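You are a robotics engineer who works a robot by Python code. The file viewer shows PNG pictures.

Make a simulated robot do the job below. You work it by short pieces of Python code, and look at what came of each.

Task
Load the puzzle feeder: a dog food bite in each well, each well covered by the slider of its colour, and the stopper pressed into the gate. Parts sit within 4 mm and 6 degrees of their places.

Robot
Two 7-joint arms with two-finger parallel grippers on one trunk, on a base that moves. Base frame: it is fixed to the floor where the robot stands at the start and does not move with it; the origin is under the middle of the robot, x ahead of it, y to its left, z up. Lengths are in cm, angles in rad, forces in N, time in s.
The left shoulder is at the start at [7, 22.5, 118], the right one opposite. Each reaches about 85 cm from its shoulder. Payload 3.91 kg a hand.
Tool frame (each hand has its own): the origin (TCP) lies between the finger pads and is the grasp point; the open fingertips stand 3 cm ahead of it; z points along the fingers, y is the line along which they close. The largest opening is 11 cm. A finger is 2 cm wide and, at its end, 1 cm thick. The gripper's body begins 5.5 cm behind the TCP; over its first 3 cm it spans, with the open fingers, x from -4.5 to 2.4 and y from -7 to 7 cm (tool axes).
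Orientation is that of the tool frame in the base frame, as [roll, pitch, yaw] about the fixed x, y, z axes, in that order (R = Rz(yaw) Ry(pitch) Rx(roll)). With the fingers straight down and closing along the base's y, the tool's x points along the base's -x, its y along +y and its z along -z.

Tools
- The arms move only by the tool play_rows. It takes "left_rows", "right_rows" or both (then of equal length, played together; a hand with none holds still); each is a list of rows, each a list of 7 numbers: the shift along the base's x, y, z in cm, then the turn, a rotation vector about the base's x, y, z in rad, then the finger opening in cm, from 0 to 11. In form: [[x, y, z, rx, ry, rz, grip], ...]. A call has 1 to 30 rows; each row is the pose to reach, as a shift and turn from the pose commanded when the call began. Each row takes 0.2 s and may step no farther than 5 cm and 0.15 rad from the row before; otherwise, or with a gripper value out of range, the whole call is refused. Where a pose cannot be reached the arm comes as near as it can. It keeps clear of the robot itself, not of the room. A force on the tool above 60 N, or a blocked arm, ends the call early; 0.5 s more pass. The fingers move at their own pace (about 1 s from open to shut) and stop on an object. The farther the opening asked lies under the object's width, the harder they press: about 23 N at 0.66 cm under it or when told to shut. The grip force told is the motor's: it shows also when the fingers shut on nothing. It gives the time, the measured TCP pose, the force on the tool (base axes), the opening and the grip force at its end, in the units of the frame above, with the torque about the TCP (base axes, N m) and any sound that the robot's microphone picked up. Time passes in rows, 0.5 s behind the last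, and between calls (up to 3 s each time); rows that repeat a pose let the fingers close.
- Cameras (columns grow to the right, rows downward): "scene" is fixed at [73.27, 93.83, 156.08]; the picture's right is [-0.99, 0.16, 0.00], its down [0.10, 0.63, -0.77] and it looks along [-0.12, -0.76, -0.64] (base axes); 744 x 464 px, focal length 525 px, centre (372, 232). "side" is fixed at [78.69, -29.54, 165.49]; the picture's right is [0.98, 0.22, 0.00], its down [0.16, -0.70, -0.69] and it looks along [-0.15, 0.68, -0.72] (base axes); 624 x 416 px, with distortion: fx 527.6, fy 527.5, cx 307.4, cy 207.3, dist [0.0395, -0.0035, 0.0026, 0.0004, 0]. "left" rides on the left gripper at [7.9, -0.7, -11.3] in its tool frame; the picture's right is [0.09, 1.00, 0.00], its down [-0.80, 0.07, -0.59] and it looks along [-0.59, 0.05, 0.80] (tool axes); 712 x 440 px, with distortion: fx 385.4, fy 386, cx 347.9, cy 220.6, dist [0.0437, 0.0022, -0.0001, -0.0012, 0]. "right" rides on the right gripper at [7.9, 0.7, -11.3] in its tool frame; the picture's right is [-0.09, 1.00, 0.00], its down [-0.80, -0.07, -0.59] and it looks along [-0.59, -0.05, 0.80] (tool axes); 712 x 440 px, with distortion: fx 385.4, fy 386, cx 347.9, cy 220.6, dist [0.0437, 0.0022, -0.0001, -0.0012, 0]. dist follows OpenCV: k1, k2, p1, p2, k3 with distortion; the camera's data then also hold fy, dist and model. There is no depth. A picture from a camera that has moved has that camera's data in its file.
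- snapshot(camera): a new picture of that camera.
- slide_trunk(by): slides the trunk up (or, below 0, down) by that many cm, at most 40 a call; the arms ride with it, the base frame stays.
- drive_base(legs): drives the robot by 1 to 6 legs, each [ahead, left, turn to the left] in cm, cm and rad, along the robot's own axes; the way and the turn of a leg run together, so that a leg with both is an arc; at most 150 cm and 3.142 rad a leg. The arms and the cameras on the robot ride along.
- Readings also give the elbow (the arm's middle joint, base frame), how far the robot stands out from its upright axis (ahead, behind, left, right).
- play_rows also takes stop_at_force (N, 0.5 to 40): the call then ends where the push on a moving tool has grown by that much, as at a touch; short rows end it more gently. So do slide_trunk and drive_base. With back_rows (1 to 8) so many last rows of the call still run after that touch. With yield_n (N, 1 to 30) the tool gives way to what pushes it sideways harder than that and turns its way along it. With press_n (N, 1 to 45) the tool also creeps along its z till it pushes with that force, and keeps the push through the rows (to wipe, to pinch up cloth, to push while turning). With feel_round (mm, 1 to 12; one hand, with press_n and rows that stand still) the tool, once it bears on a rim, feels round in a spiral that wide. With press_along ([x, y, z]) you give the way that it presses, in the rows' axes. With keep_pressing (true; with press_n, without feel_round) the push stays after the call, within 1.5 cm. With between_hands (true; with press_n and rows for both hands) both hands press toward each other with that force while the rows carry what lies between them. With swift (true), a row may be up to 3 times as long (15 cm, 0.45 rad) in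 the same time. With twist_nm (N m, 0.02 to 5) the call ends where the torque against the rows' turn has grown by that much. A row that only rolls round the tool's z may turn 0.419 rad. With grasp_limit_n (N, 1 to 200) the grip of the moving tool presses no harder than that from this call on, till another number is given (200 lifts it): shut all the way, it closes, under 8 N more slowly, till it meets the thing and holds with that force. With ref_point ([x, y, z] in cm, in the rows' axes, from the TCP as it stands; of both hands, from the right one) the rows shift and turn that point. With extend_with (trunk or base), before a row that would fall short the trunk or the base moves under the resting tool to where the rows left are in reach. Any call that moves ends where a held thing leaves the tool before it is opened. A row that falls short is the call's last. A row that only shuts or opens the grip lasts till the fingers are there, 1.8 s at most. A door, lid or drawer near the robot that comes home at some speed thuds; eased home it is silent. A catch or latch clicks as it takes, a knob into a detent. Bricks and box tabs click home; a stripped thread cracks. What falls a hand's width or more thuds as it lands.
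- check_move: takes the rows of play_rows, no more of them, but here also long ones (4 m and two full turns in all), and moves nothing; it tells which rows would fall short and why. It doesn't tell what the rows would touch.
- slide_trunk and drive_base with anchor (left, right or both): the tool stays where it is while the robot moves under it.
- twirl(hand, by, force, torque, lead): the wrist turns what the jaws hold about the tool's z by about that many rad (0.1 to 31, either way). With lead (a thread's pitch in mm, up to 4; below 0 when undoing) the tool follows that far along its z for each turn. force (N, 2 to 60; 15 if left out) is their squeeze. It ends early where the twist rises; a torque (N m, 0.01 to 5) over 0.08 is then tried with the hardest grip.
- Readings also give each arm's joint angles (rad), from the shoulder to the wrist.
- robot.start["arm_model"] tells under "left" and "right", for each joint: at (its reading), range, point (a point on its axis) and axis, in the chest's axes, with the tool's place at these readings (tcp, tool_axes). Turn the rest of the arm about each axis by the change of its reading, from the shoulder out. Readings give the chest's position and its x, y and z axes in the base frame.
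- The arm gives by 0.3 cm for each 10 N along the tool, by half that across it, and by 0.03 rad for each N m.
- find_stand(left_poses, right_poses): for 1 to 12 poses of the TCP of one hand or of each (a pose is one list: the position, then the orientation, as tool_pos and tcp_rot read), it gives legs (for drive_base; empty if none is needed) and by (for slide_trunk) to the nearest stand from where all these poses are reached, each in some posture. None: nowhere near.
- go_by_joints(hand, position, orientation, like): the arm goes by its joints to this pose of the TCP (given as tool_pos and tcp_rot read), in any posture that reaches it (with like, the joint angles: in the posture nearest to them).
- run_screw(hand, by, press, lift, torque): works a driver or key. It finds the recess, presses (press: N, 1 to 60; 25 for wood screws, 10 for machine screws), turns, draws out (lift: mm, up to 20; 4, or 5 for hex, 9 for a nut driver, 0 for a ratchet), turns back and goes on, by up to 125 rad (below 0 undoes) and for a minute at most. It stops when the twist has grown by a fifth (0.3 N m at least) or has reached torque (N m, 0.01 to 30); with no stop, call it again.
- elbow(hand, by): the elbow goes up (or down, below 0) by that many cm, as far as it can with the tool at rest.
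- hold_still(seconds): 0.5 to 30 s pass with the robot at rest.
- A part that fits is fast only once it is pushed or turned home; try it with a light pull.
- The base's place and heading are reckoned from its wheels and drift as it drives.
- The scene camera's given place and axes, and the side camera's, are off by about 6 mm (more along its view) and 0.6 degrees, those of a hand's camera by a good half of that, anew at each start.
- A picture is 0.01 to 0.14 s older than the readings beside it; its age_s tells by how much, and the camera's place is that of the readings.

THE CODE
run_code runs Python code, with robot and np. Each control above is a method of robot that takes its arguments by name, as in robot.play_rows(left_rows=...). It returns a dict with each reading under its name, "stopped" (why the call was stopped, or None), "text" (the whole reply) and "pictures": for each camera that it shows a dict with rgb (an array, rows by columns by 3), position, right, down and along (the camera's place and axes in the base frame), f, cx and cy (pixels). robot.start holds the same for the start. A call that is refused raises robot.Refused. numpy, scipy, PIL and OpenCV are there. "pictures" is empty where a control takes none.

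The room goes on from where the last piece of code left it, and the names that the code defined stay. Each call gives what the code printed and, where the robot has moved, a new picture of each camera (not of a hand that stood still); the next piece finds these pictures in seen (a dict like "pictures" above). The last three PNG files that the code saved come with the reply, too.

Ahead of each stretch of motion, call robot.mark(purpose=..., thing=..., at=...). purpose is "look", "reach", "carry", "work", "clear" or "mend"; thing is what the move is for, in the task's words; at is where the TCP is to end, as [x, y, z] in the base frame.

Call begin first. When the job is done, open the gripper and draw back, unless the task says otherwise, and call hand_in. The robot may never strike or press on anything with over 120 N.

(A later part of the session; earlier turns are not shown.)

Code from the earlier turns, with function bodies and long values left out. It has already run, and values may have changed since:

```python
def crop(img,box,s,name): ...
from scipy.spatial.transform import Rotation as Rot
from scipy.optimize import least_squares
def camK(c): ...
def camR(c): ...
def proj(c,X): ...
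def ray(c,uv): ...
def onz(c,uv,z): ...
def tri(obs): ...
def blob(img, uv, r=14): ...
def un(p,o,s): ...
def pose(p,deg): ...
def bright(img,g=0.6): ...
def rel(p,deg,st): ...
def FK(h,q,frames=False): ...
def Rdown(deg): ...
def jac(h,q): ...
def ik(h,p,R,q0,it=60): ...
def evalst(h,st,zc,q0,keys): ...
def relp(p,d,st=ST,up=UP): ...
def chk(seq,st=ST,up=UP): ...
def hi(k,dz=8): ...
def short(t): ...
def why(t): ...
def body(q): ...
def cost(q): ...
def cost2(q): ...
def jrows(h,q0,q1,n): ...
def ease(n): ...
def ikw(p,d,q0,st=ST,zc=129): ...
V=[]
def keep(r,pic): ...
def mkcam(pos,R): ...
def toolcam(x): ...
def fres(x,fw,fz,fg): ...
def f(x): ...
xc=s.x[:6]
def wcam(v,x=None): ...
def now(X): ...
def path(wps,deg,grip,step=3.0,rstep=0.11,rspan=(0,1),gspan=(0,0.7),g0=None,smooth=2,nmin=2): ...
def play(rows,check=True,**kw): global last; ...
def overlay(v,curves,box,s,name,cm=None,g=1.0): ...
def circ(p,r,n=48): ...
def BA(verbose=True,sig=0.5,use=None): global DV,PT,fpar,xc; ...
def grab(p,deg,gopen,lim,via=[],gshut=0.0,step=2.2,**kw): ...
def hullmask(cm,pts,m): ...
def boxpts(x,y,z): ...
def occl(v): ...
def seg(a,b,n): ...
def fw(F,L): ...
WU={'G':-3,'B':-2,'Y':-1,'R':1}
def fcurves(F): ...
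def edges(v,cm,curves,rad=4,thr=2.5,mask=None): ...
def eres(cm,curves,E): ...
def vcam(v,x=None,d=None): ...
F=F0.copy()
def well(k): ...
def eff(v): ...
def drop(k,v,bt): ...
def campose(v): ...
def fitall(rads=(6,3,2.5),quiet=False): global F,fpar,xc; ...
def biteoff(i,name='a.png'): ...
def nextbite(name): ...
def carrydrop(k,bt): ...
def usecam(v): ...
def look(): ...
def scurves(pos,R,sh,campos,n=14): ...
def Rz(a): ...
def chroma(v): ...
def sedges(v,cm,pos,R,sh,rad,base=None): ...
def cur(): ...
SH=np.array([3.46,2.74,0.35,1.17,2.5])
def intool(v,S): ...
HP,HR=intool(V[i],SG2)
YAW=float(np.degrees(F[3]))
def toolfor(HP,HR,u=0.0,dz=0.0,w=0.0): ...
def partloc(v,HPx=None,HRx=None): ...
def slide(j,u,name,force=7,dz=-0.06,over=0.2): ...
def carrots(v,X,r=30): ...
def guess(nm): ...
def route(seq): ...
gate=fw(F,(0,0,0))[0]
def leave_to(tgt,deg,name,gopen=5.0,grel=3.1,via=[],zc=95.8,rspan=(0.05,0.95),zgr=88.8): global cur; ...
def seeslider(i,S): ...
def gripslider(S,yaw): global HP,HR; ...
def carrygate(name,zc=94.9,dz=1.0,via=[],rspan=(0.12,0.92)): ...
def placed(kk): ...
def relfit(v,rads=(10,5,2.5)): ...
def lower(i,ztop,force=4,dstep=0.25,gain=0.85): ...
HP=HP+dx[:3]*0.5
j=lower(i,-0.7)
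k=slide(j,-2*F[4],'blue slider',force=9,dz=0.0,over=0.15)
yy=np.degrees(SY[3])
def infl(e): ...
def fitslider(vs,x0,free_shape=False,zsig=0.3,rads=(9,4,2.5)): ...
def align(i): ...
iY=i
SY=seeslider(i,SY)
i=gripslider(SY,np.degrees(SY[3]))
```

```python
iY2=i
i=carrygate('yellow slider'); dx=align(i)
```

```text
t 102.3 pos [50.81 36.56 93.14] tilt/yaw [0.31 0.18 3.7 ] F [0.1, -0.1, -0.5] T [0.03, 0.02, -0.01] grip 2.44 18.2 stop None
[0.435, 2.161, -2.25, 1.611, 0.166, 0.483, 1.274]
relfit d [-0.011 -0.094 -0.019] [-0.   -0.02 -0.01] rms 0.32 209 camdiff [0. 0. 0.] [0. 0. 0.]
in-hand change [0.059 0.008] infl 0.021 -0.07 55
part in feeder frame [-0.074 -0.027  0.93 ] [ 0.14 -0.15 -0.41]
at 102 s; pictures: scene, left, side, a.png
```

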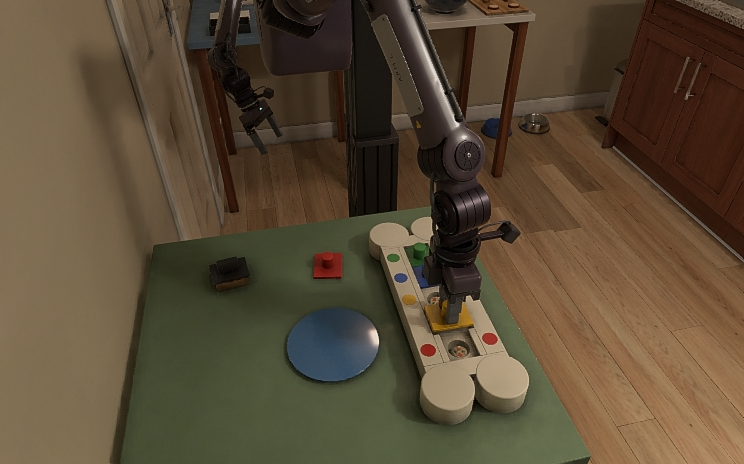

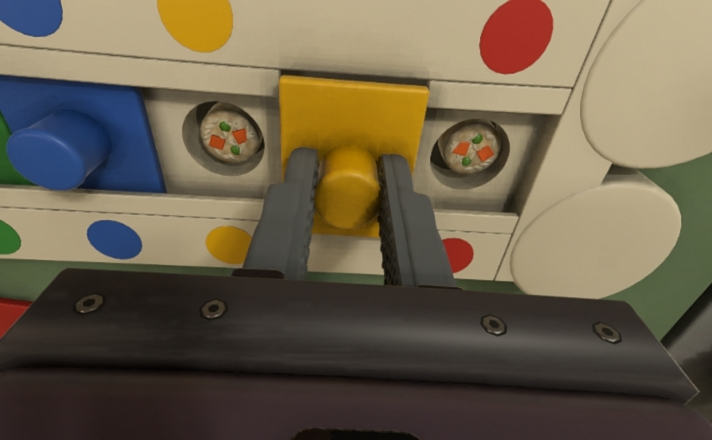

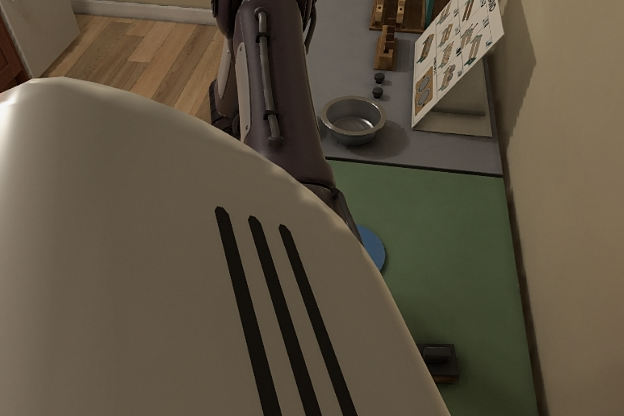

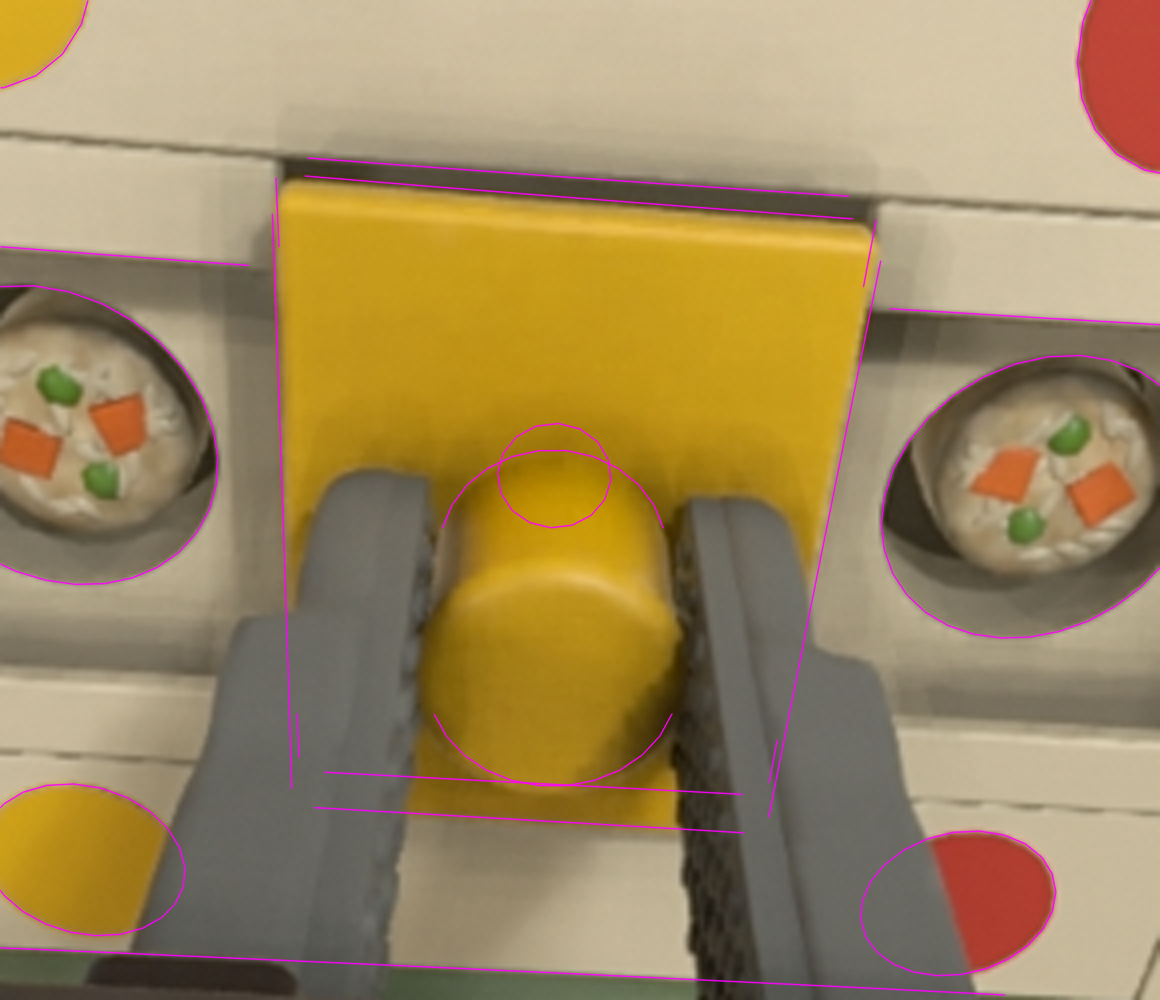

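```python
HP=HP+dx[:3]*0.5
j=lower(i,-0.7)
loc,rv=partloc(V[j])
if loc[2]<-0.38:
    k=slide(j,-1*F[4],'yellow slider',force=9,dz=0.0,over=0.17)
    overlay(V[k],fcurves(F).values(),(0,0,712,300),2,'a.png',vcam(V[k]))
```

```text
from [-0.045 -0.031  0.93 ] [ 0.14 -0.15 -0.34]
t 104.2 pos [51.01 36.57 91.57] tilt/yaw [0.2  0.18 4.04] F [-0.8, -0.9, 0.5] T [0.0, -0.04, -0.03] grip 2.44 17.9 stop None
relfit d [-0.026  0.089 -0.064] [-0.03 -0.12  0.07] rms 0.28 169 camdiff [0. 0. 0.] [0. 0. 0.]
now [ 0.027 -0.022 -0.543] [ 0.07 -0.13  0.13]
t 107.3 pos [51.45 30.76 91.61] tilt/yaw [0.31 0.18 4.22] F [0.2, -0.4, 0.1] T [0.01, -0.02, 0.01] grip 2.44 17.9 stop None
relfit d [-0.032  0.041 -0.077] [-0.03 -0.16  0.01] rms 0.38 210 camdiff [0. 0. 0.] [0. 0. 0.]
now [ 0.013 -5.814 -0.538] [ 0.11 -0.08  0.16] want -5.580747009491327
at 107 s; pictures: scene, left, side, a.png
```

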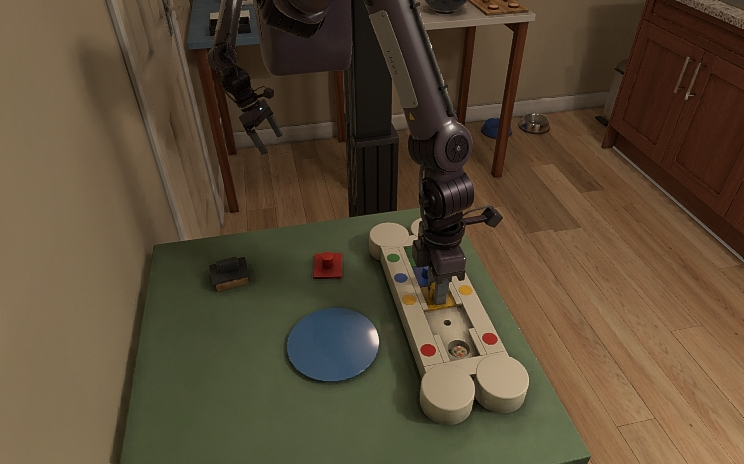

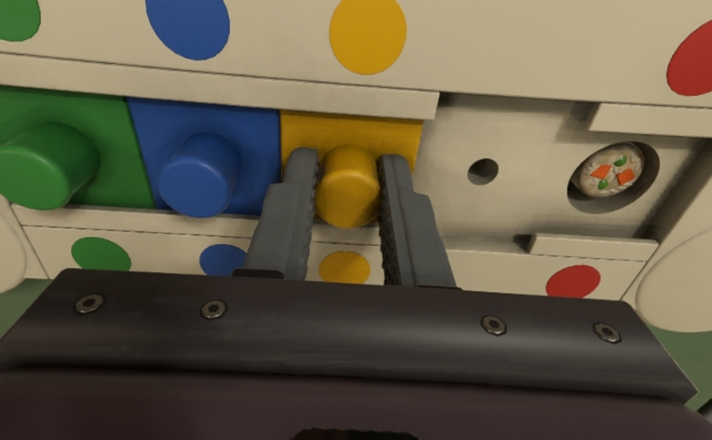

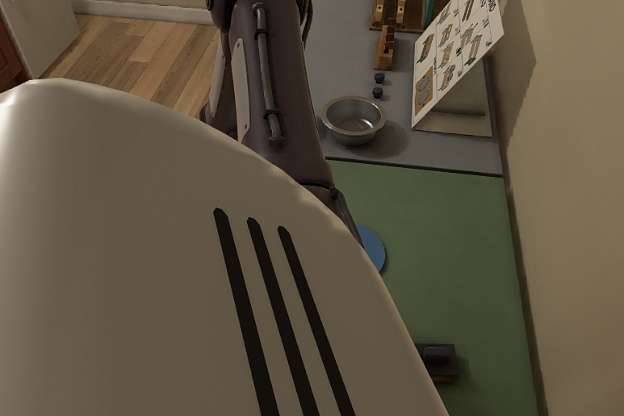

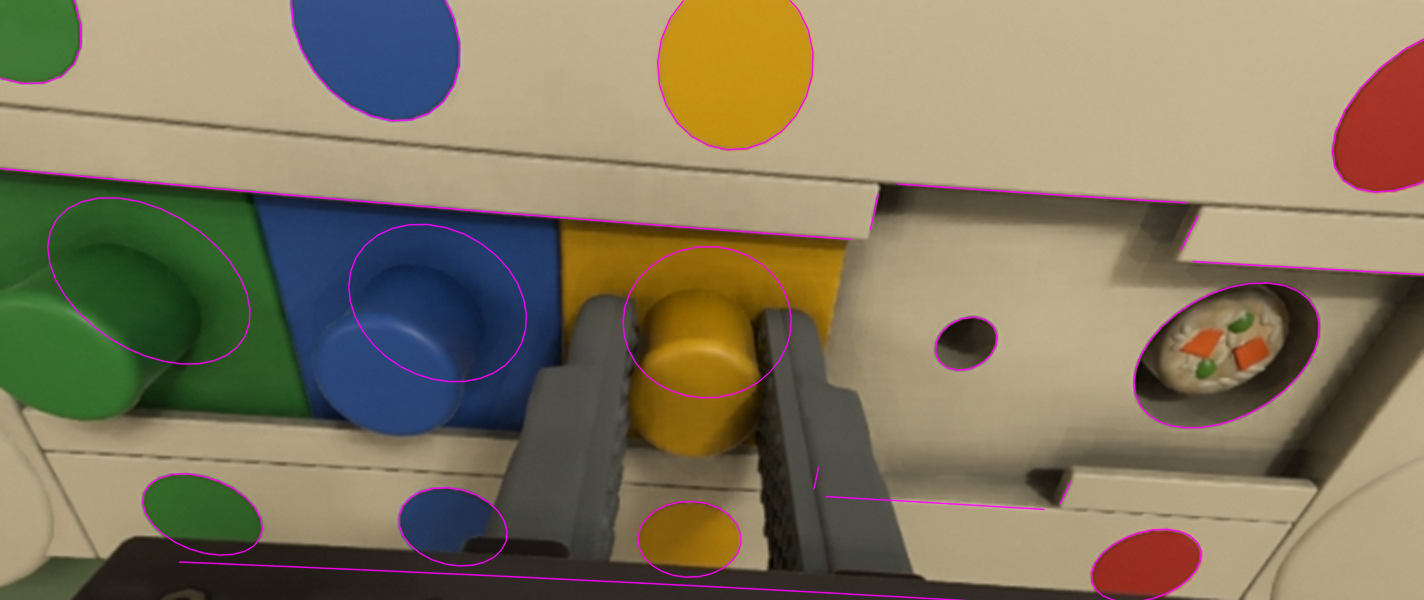

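```python
placed('Y')
SR_=guess('red'); yr=np.degrees(SR_[3])-180; p,R=cur()
t=route([((p[0],p[1],96),YAW),((*SR_[:2],93.6),yr),((*SR_[:2],88.7),yr),((*SR_[:2],95),yr),((*gate[:2],95.5),YAW),((*gate[:2],91.7),YAW)]); print(t)
if 'every row' in t:
    robot.mark(purpose='work',thing='yellow slider',at=[round(p[0],1),round(p[1]+0.15,1),round(p[2],1)])
    play([[*(Rz(F[3])@[0,0.16,0]),0,0,0,0]]); k2=look(); V[k2]['held']=V[k]['held']; relfit(V[k2]); print(partloc(V[k2]))
    i=leave_to([SR_[0],SR_[1],93.6],yr,('yellow slider','red slider'),zc=96.0,rspan=(0.0,0.97))
    SR_=seeslider(i,SR_)
```

```text
every row is in reach
t 108.3 pos [51.33 30.99 91.57] tilt/yaw [0.31 0.18 4.22] F [0.0, -0.6, 1.7] T [-0.04, -0.01, 0.02] grip 2.44 17.5 stop None
relfit d [ 0.013  0.042 -0.065] [-0.02 -0.   -0.01] rms 0.36 205 camdiff [0. 0. 0.] [0. 0. 0.]
(array([-0.015, -5.635, -0.545]), array([ 0.001, -0.001,  0.003]))
t 109.0 pos [51.44 30.96 91.58] tilt/yaw [0.2  0.18 4.22] F [-0.4, -0.5, 0.7] T [-0.03, 0.0, 0.02] grip 3.12 0.3 stop None
t 114.0 pos [69.77 16.44 93.49] tilt/yaw [  0.08   0.39 -95.83] F [-0.2, 1.0, 0.0] T [-0.02, 0.0, -0.02] grip 4.99 0.0 stop None
[-0.08, 2.332, -1.538, 2.45, 0.056, -0.126, -0.164]
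slider [69.773 16.348] 83.7 infl 0.021 rms 0.58 82
at 114 s; pictures: scene, left, side, a.png
```

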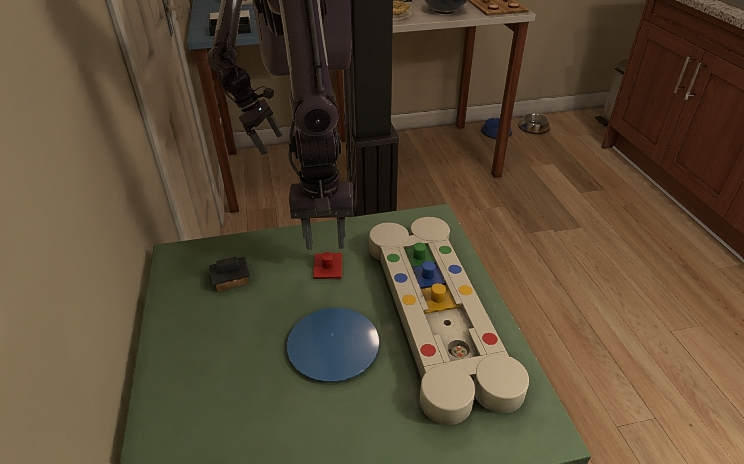

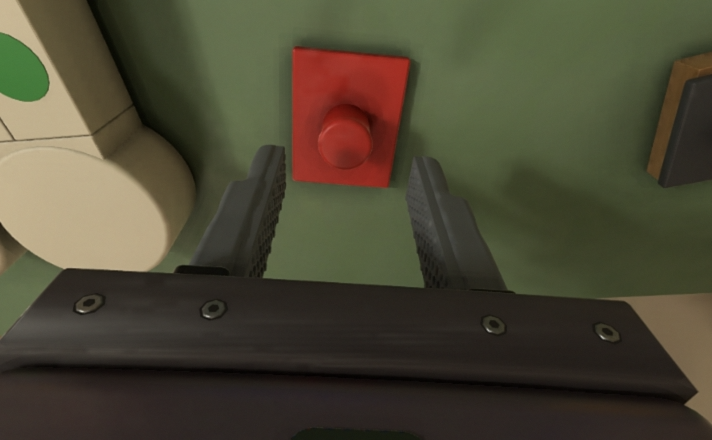

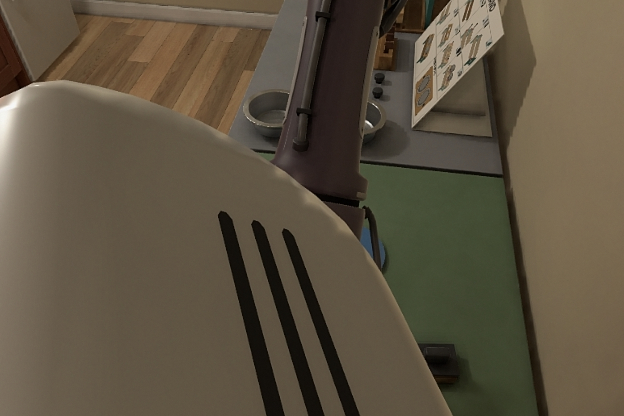

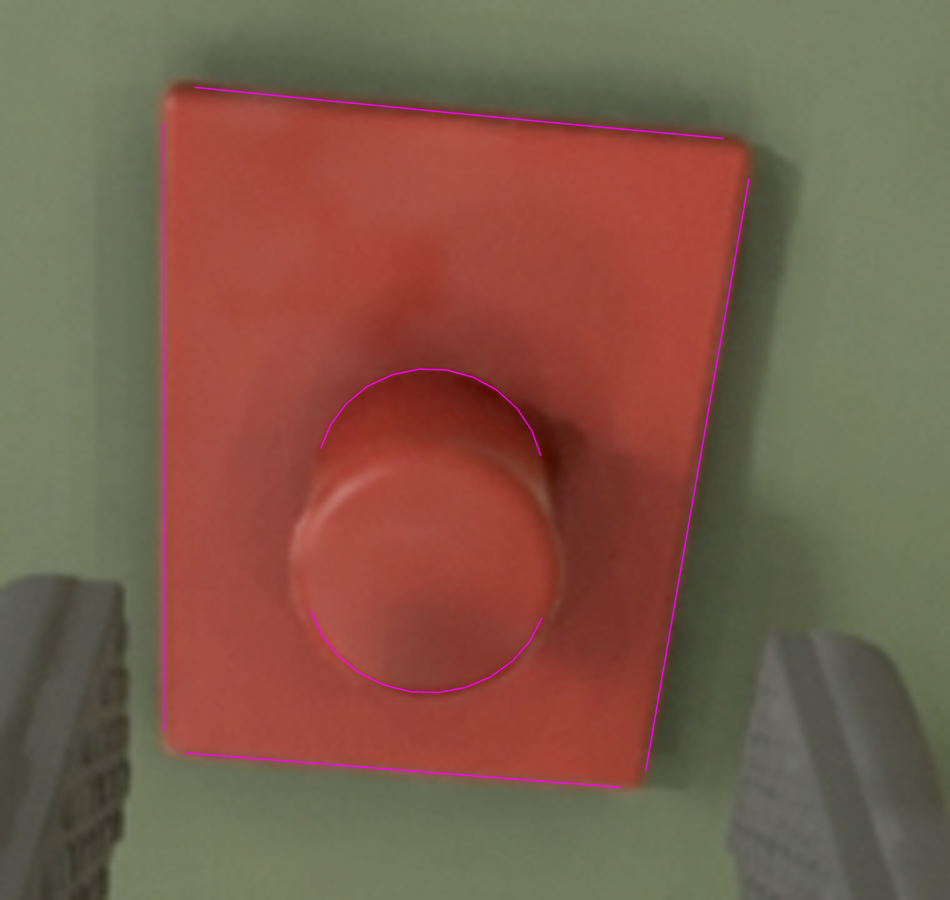

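```python
iR=i
i=gripslider(SR_,np.degrees(SR_[3])-180)
```

```text
t 116.9 pos [69.66 16.47 88.83] tilt/yaw [ -0.17  -0.1  -96.58] F [-0.4, -0.1, 0.4] T [-0.05, 0.03, 0.0] grip 2.43 17.6 stop None
slider [69.862 16.413] 83.73 infl 0.016 rms 0.74 55
slider in tool [0.059 0.006 3.32 ] [[ 1.    -0.004 -0.004]
 [-0.004 -1.     0.   ]
 [-0.004 -0.    -1.   ]]
at 117 s; pictures: scene, left, side, a.png
```

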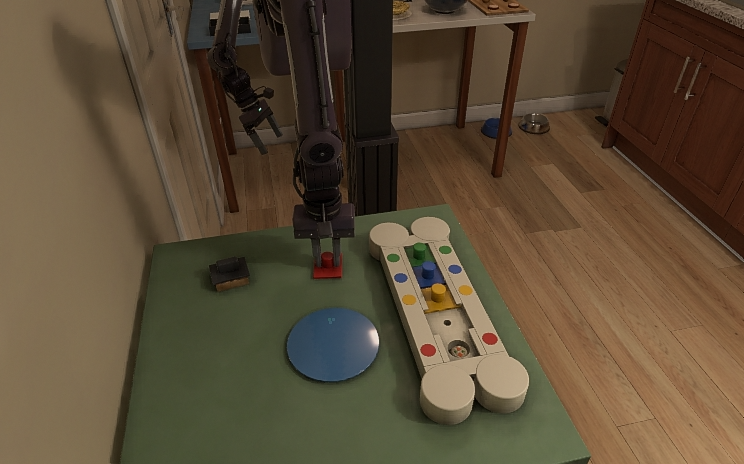

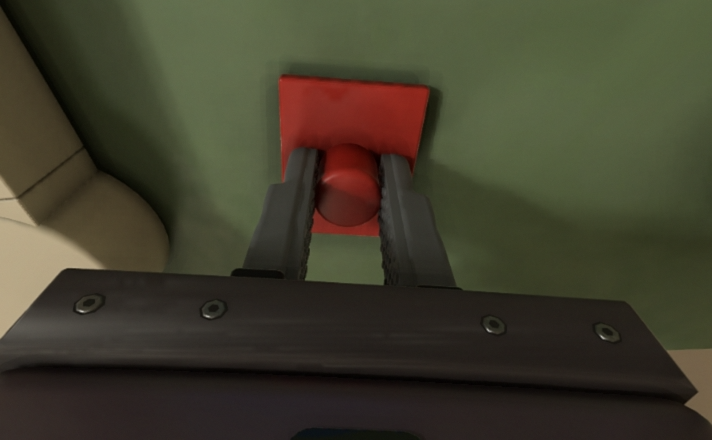

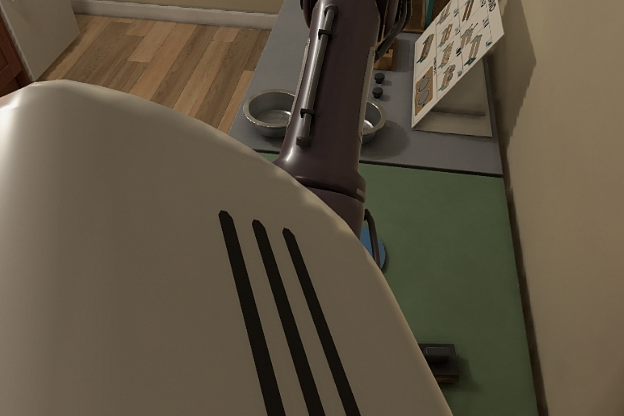

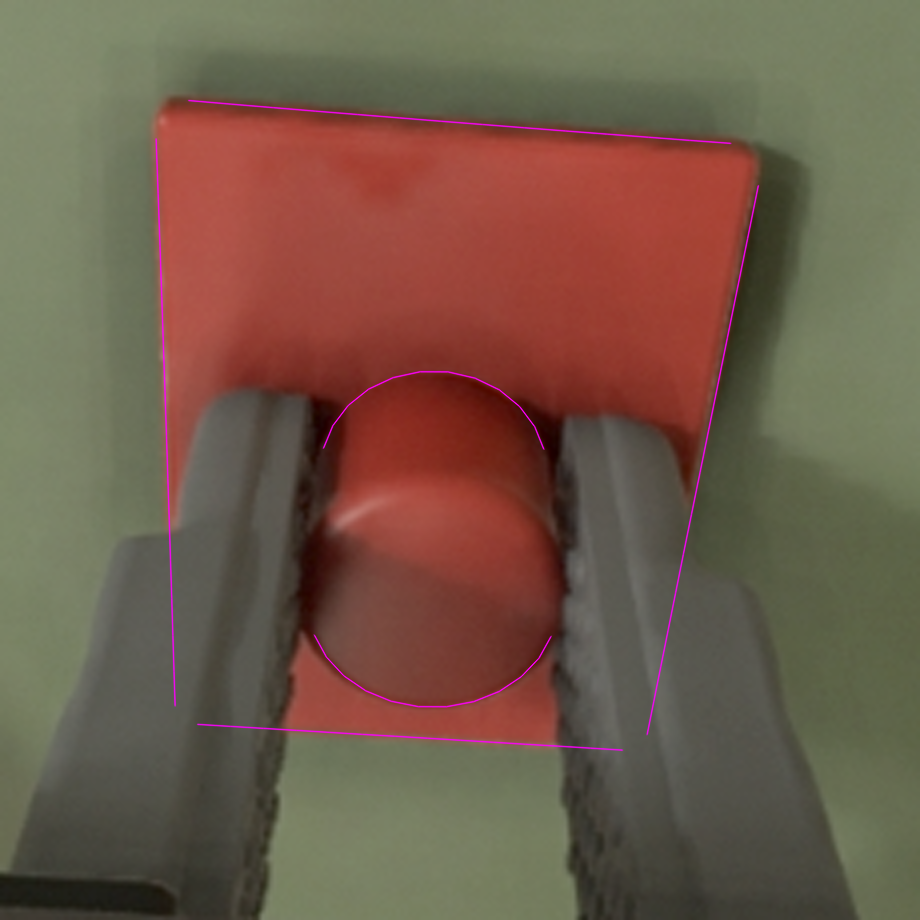

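```python
i=carrygate('red slider',zc=94.9,via=[[60.5,35.5,95.2]],rspan=(0.08,0.88)); dx=align(i)
```

```text
t 122.0 pos [50.93 36.38 93.18] tilt/yaw [ 0.33 -0.16  4.1 ] F [0.1, -0.5, 0.5] T [-0.02, 0.02, 0.0] grip 2.43 17.9 stop None
[0.461, 2.18, -2.251, 1.614, 0.138, 0.49, 1.258]
relfit d [-0.004  0.073  0.013] [-0.07 -0.05  0.02] rms 0.35 178 camdiff [0. 0. 0.] [0. 0. 0.]
in-hand change [ 0.066 -0.007] infl 0.017 0.0 50
part in feeder frame [-0.12  -0.13   1.008] [0.18 0.   0.05]
at 122 s; pictures: scene, left, side, a.png
```

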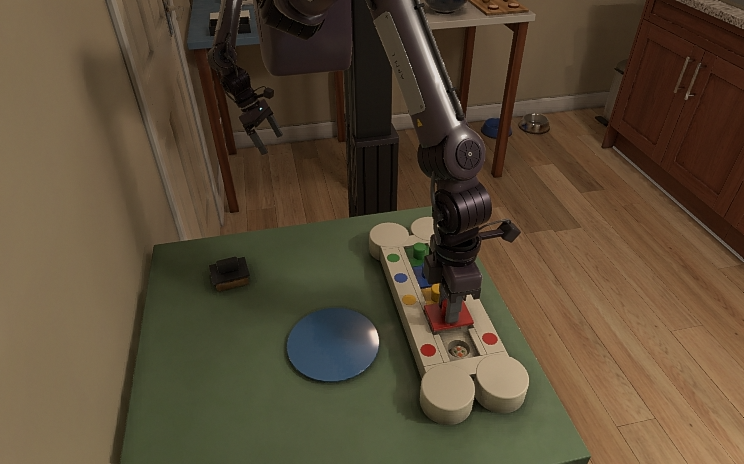

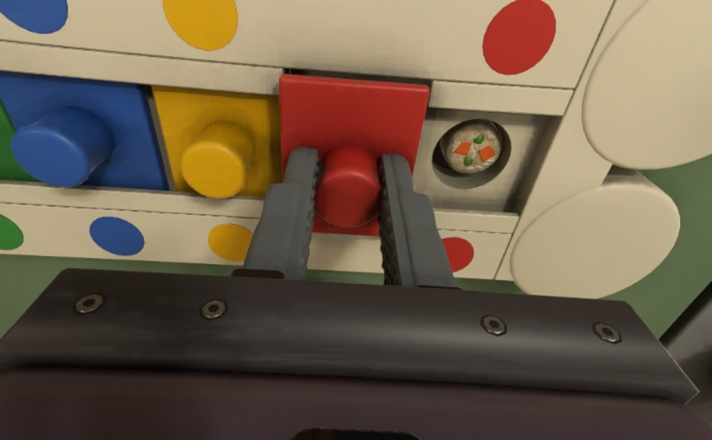

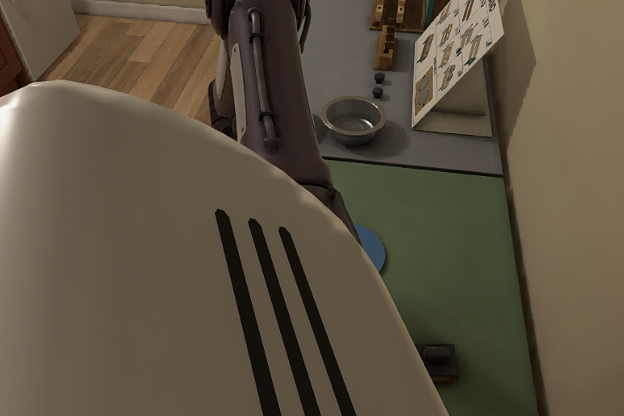

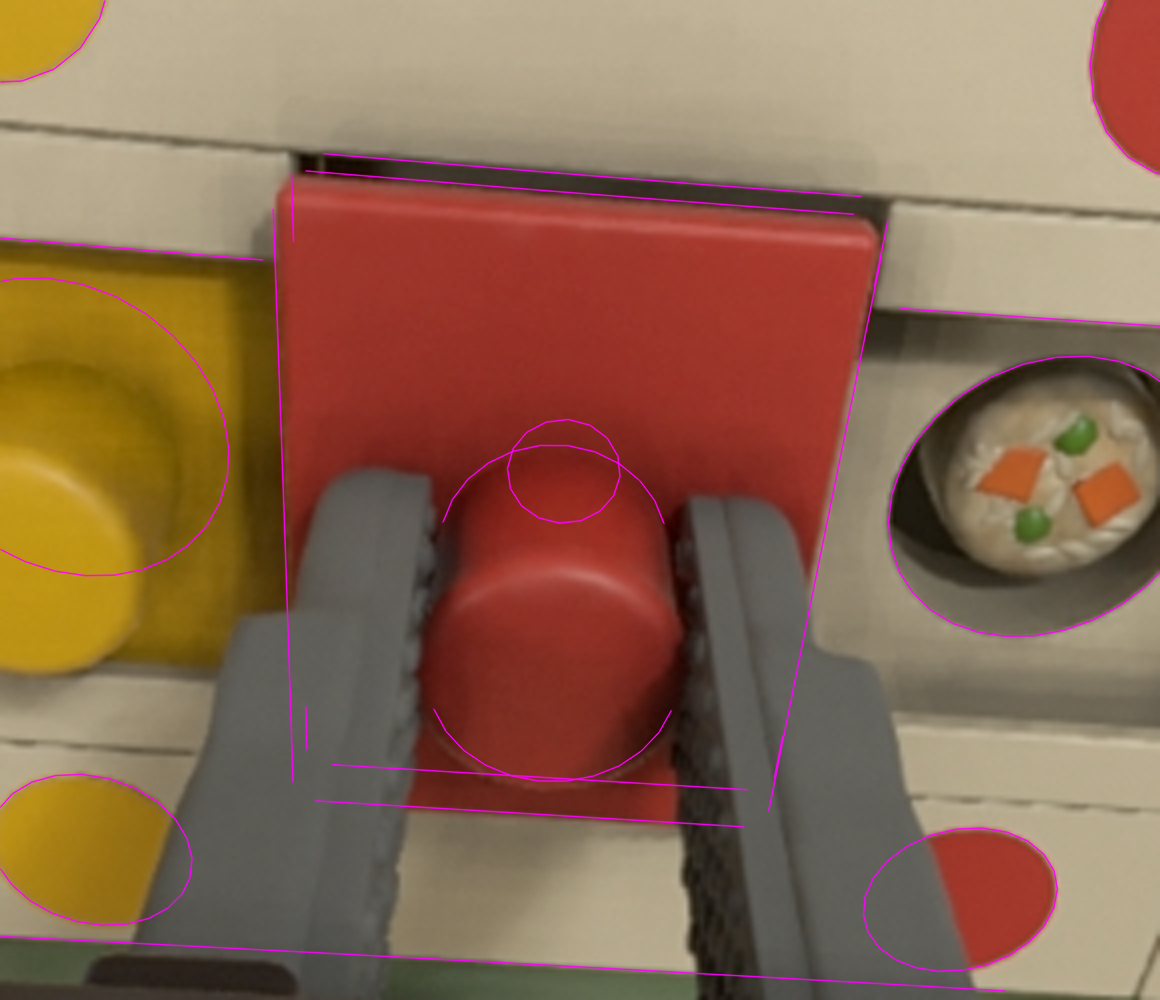

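```python
HP=HP+dx[:3]*0.5
j=lower(i,-0.7,gain=1.0)
loc,rv=partloc(V[j])
if loc[2]<-0.38:
    k=slide(j,1*F[4],'red slider',force=9,dz=0.0,over=0.05)
    overlay(V[k],fcurves(F).values(),(0,0,712,300),2,'a.png',vcam(V[k]))
```

```text
from [-0.086 -0.127  1.008] [0.18 0.   0.04]
t 124.4 pos [50.92 36.71 91.6 ] tilt/yaw [-0.15 -0.01  4.1 ] F [0.8, 0.0, 1.8] T [0.04, 0.01, 0.03] grip 2.43 18.6 stop stopped in row 8 (left hand): the force on the tool changed by as much as was asked; the commanded pose now lies on the row's line, as far along as the tool got
["stopped in row 8 (left hand): the force on the tool changed by as much as was asked; the commanded pose now lies on the row's line, as far along as the tool got"]
relfit d [-0.066 -0.03  -0.069] [-0.04 -0.17 -0.03] rms 0.32 135 camdiff [0. 0. 0.] [0. 0. 0.]
now [-0.031  0.078 -0.545] [-0.14  0.08  0.06]
t 127.3 pos [50.7  42.22 91.71] tilt/yaw [ 0.15 -0.05  4.04] F [0.8, -0.3, 1.7] T [-0.06, 0.0, 0.03] grip 2.43 18.5 stop None
relfit d [ 0.072 -0.084  0.037] [-0.09  0.06  0.1 ] rms 0.5 112 camdiff [0. 0. 0.] [0. 0. 0.]
now [-0.003  5.601 -0.525] [0.02 0.23 0.09] want 5.580747009491327
at 127 s; pictures: scene, left, side, a.png
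```

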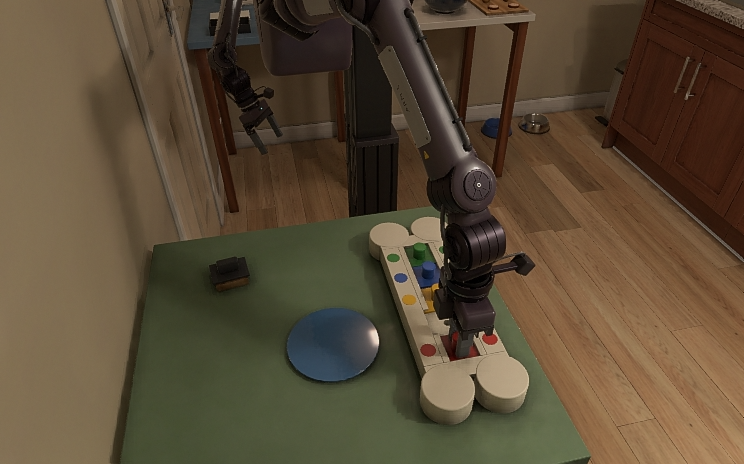

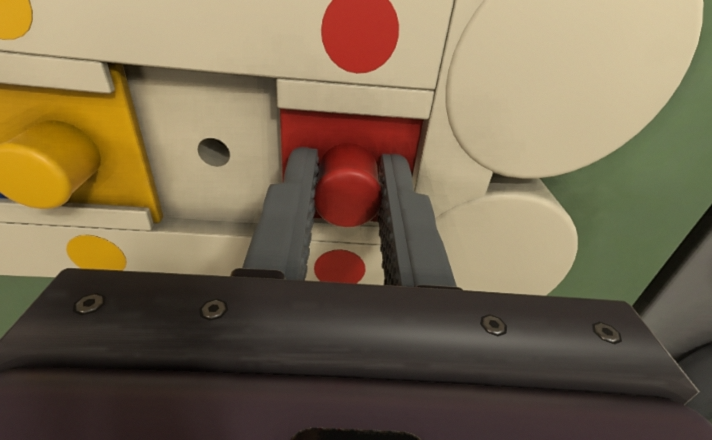

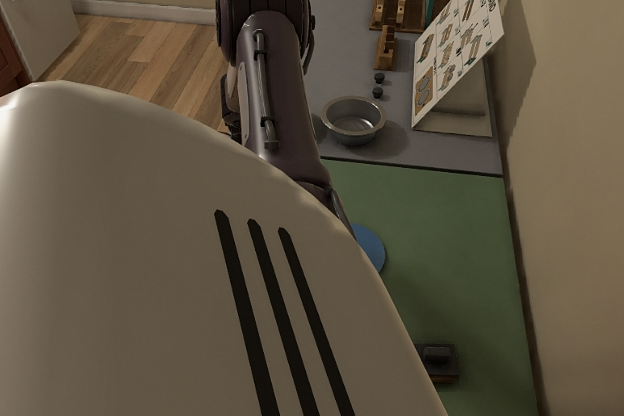

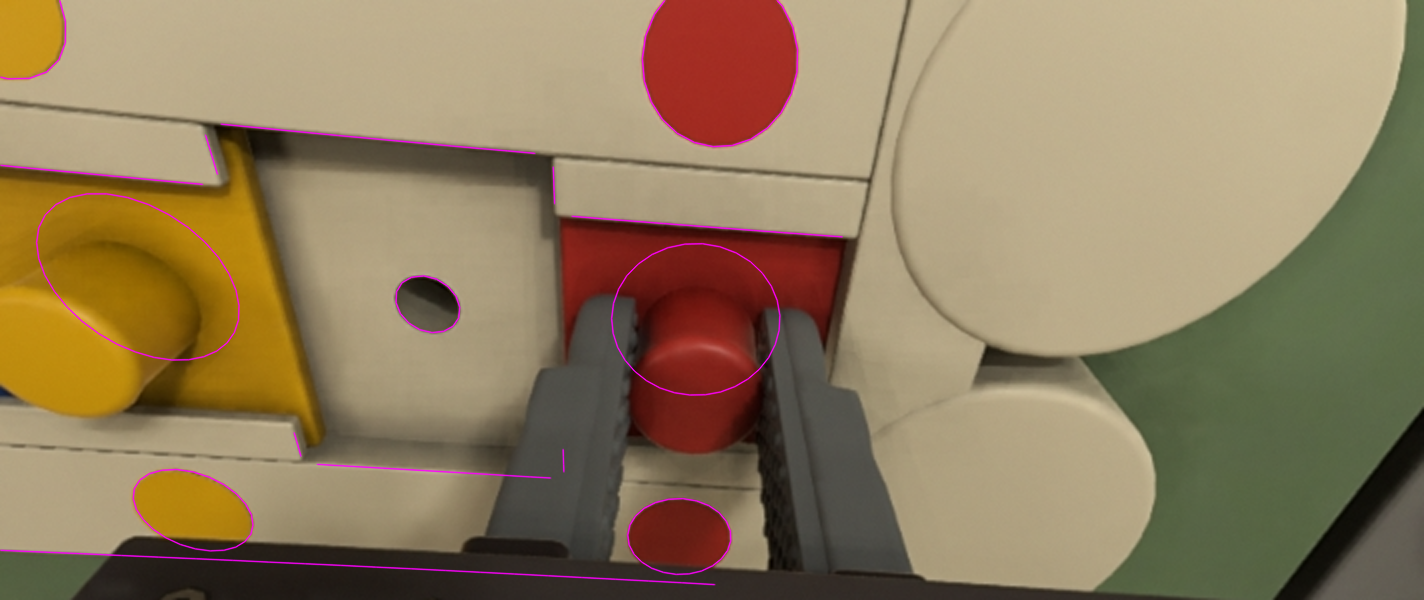

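```python
placed('R')
def findslider(v,kk,show=None):
    cm=vcam(v); x=np.array([0,WU[kk]*F[4],0.]); base=occl(dict(v,occ=[]))
    def cs(x):
        C=scurves(fw(F,(x[0],x[1],-0.53))[0],Rz(F[3]+x[2]),SH,cm['position']); return {a:C[a] for a in ('kbase','ktop')}
    for rad in (7,4,2.5):
        E=edges(v,cm,cs(x),rad,mask=base)
        s=least_squares(lambda x:np.r_[eres(cm,cs(x),E)/0.7,x[2]/0.01],x,loss='soft_l1'); x=s.x
    print(kk,'off its well (across, along)',(x[:2]-[0,WU[kk]*F[4]]).round(2),len(s.fun)); return list(cs(x).values())
cc=findslider(V[k],'Y'); findslider(V[i],'Y'); findslider(V[i],'B')
overlay(V[k],cc+[fw(F,seg((-3.45,-5.63+2.72,-.53),(3.45,-5.63+2.72,-.53),5))],(0,40,300,260),4,'a.png',vcam(V[k]))
crop(bright(V[iY]['pic']['rgb'],.55),(0,0,230,200),5,'b.png')
crop(bright(V[iY2]['pic']['rgb'],.55),(0,30,200,260),4,'c.png')
```

```text
Y off its well (across, along) [0.07 0.15] 19
Y off its well (across, along) [0.05 0.17] 23
B off its well (across, along) [-0.   -0.15] 22
at 127 s; pictures: a.png, b.png, c.png
```

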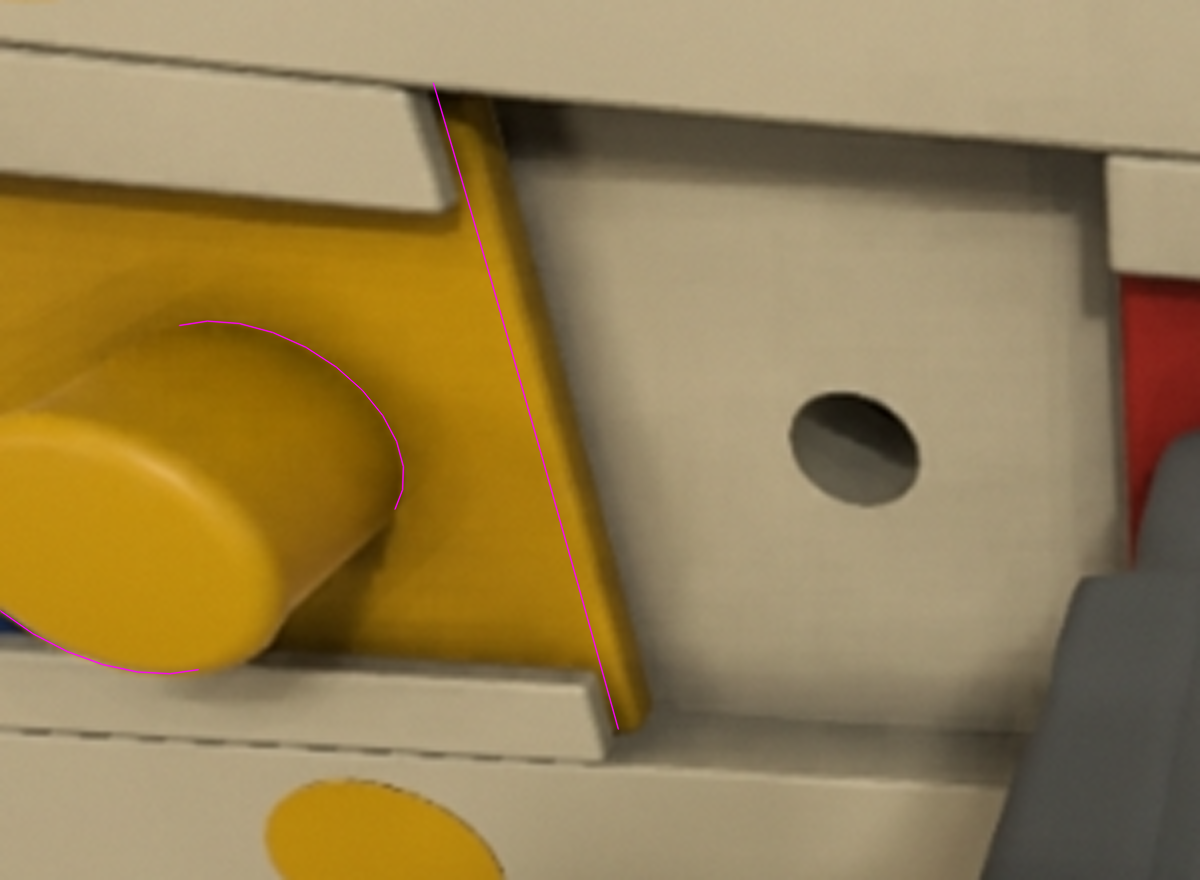

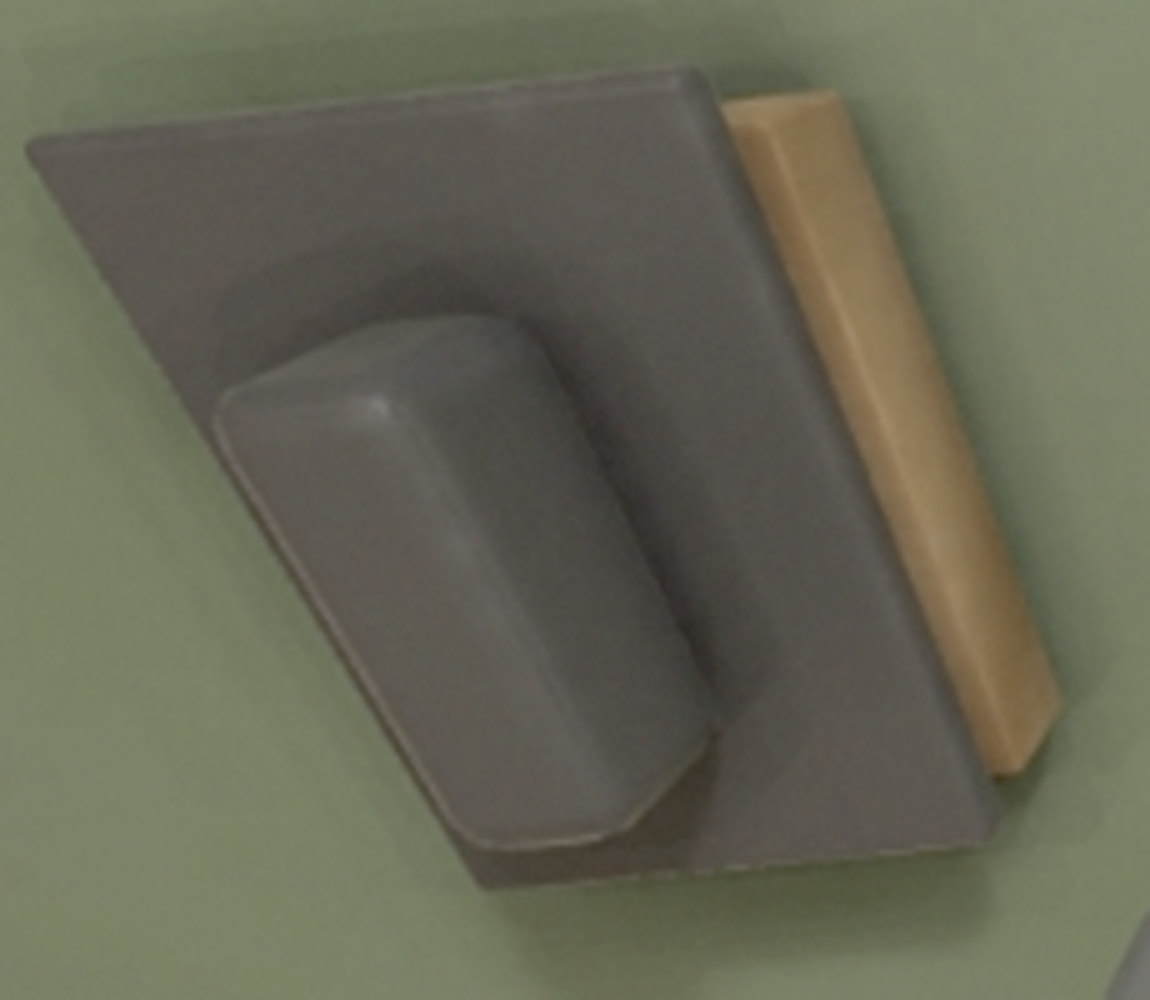

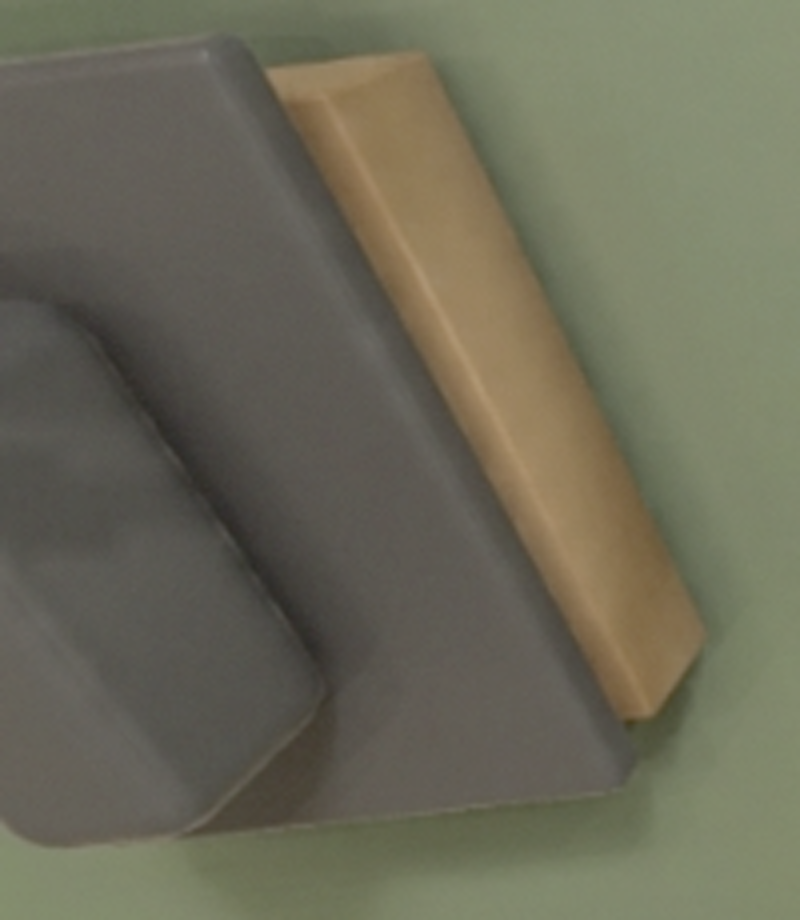

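```python
cm=vcam(V[iY])
pa=[un(p,(0,0),5) for p in [(24,150),(692,82),(990,846),(480,890)]]
pb=[un(p,(0,30),4) for p in [(210,52),(633,790)]]
print(tri([(cm,pa[1]),(vcam(V[iY2]),pb[0])]),tri([(cm,pa[2]),(vcam(V[iY2]),pb[1])]))
for z in (86.6,86.8):
    X=onz(cm,pa,z); print(z,X.mean(0),[(round(np.linalg.norm(X[(a+1)%4]-X[a]),2),round(np.degrees(np.arctan2(*(X[(a+1)%4]-X[a])[[1,0]])),1)) for a in range(4)])
ph=[un(p,(0,0),5) for p in [(205,405),(388,395),(622,836),(462,856)]]
for z in (88.6,88.9,89.2):
    X=onz(cm,ph,z); print(z,X.mean(0),[round(np.linalg.norm(X[(a+1)%4]-X[a]),2) for a in range(4)])
print('block foot',onz(cm,[un((838,90),(0,0),5),un((1066,708),(0,0),5)],84.82))
```

```text
(array([84.88 , 18.69 , 86.865]), [array([0.1, 0.2]), array([-0.2, -0.3])]) (array([92.056, 19.865, 86.254]), [array([1.1, 0.8]), array([-1.4, -0.9])])
86.6 [88.934 16.575 86.6  ] [(np.float64(5.55), np.float64(102.2)), (np.float64(7.02), np.float64(11.4)), (np.float64(5.41), np.float64(-78.4)), (np.float64(6.96), np.float64(-167.5))]
86.8 [88.849 16.691 86.8  ] [(np.float64(5.49), np.float64(102.2)), (np.float64(6.94), np.float64(11.4)), (np.float64(5.35), np.float64(-78.4)), (np.float64(6.88), np.float64(-167.5))]
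88.6 [89.112 16.314 88.6  ] [np.float64(1.43), np.float64(3.91), np.float64(1.52), np.float64(4.02)]
88.9 [88.963 16.514 88.9  ] [np.float64(1.4), np.float64(3.84), np.float64(1.49), np.float64(3.94)]
89.2 [88.815 16.713 89.2  ] [np.float64(1.38), np.float64(3.77), np.float64(1.46), np.float64(3.87)]
block foot [[85.204 19.007 84.82 ]
 [91.043 20.312 84.82 ]]
at 127 s; pictures: none, as the robot has not moved
```

```python
SS=np.array([88.9,16.6,86.7,np.radians(12.0)]); p,R=cur()
t=route([((p[0],p[1],96),YAW),((*SS[:2],95),12),((*SS[:2],90.1),12),((*SS[:2],96),12),((*gate[:2],96.5),YAW),((*gate[:2],91.7),YAW)]); print(t)
if 'every row' in t:
    i=leave_to([SS[0],SS[1],94.8],12.0,('red slider','stopper'),zc=96.4,rspan=(0.1,0.9),zgr=90.1)
    crop(bright(V[i]['pic']['rgb'],.55),(260,30,450,210),5,'a.png')
```

```text
every row is in reach
t 128.4 pos [50.54 42.36 91.54] tilt/yaw [ 0.04 -0.06  4.04] F [0.1, 0.3, -0.4] T [-0.04, 0.03, 0.03] grip 3.12 0.1 stop None
t 133.2 pos [88.91 16.49 94.75] tilt/yaw [-0.   -0.29 12.12] F [0.3, -0.4, 0.0] T [-0.01, 0.01, -0.03] grip 4.99 0.2 stop None
[0.173, 2.016, -0.817, 2.276, -0.819, -0.024, 2.175]
at 133 s; pictures: scene, left, side, a.png
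```

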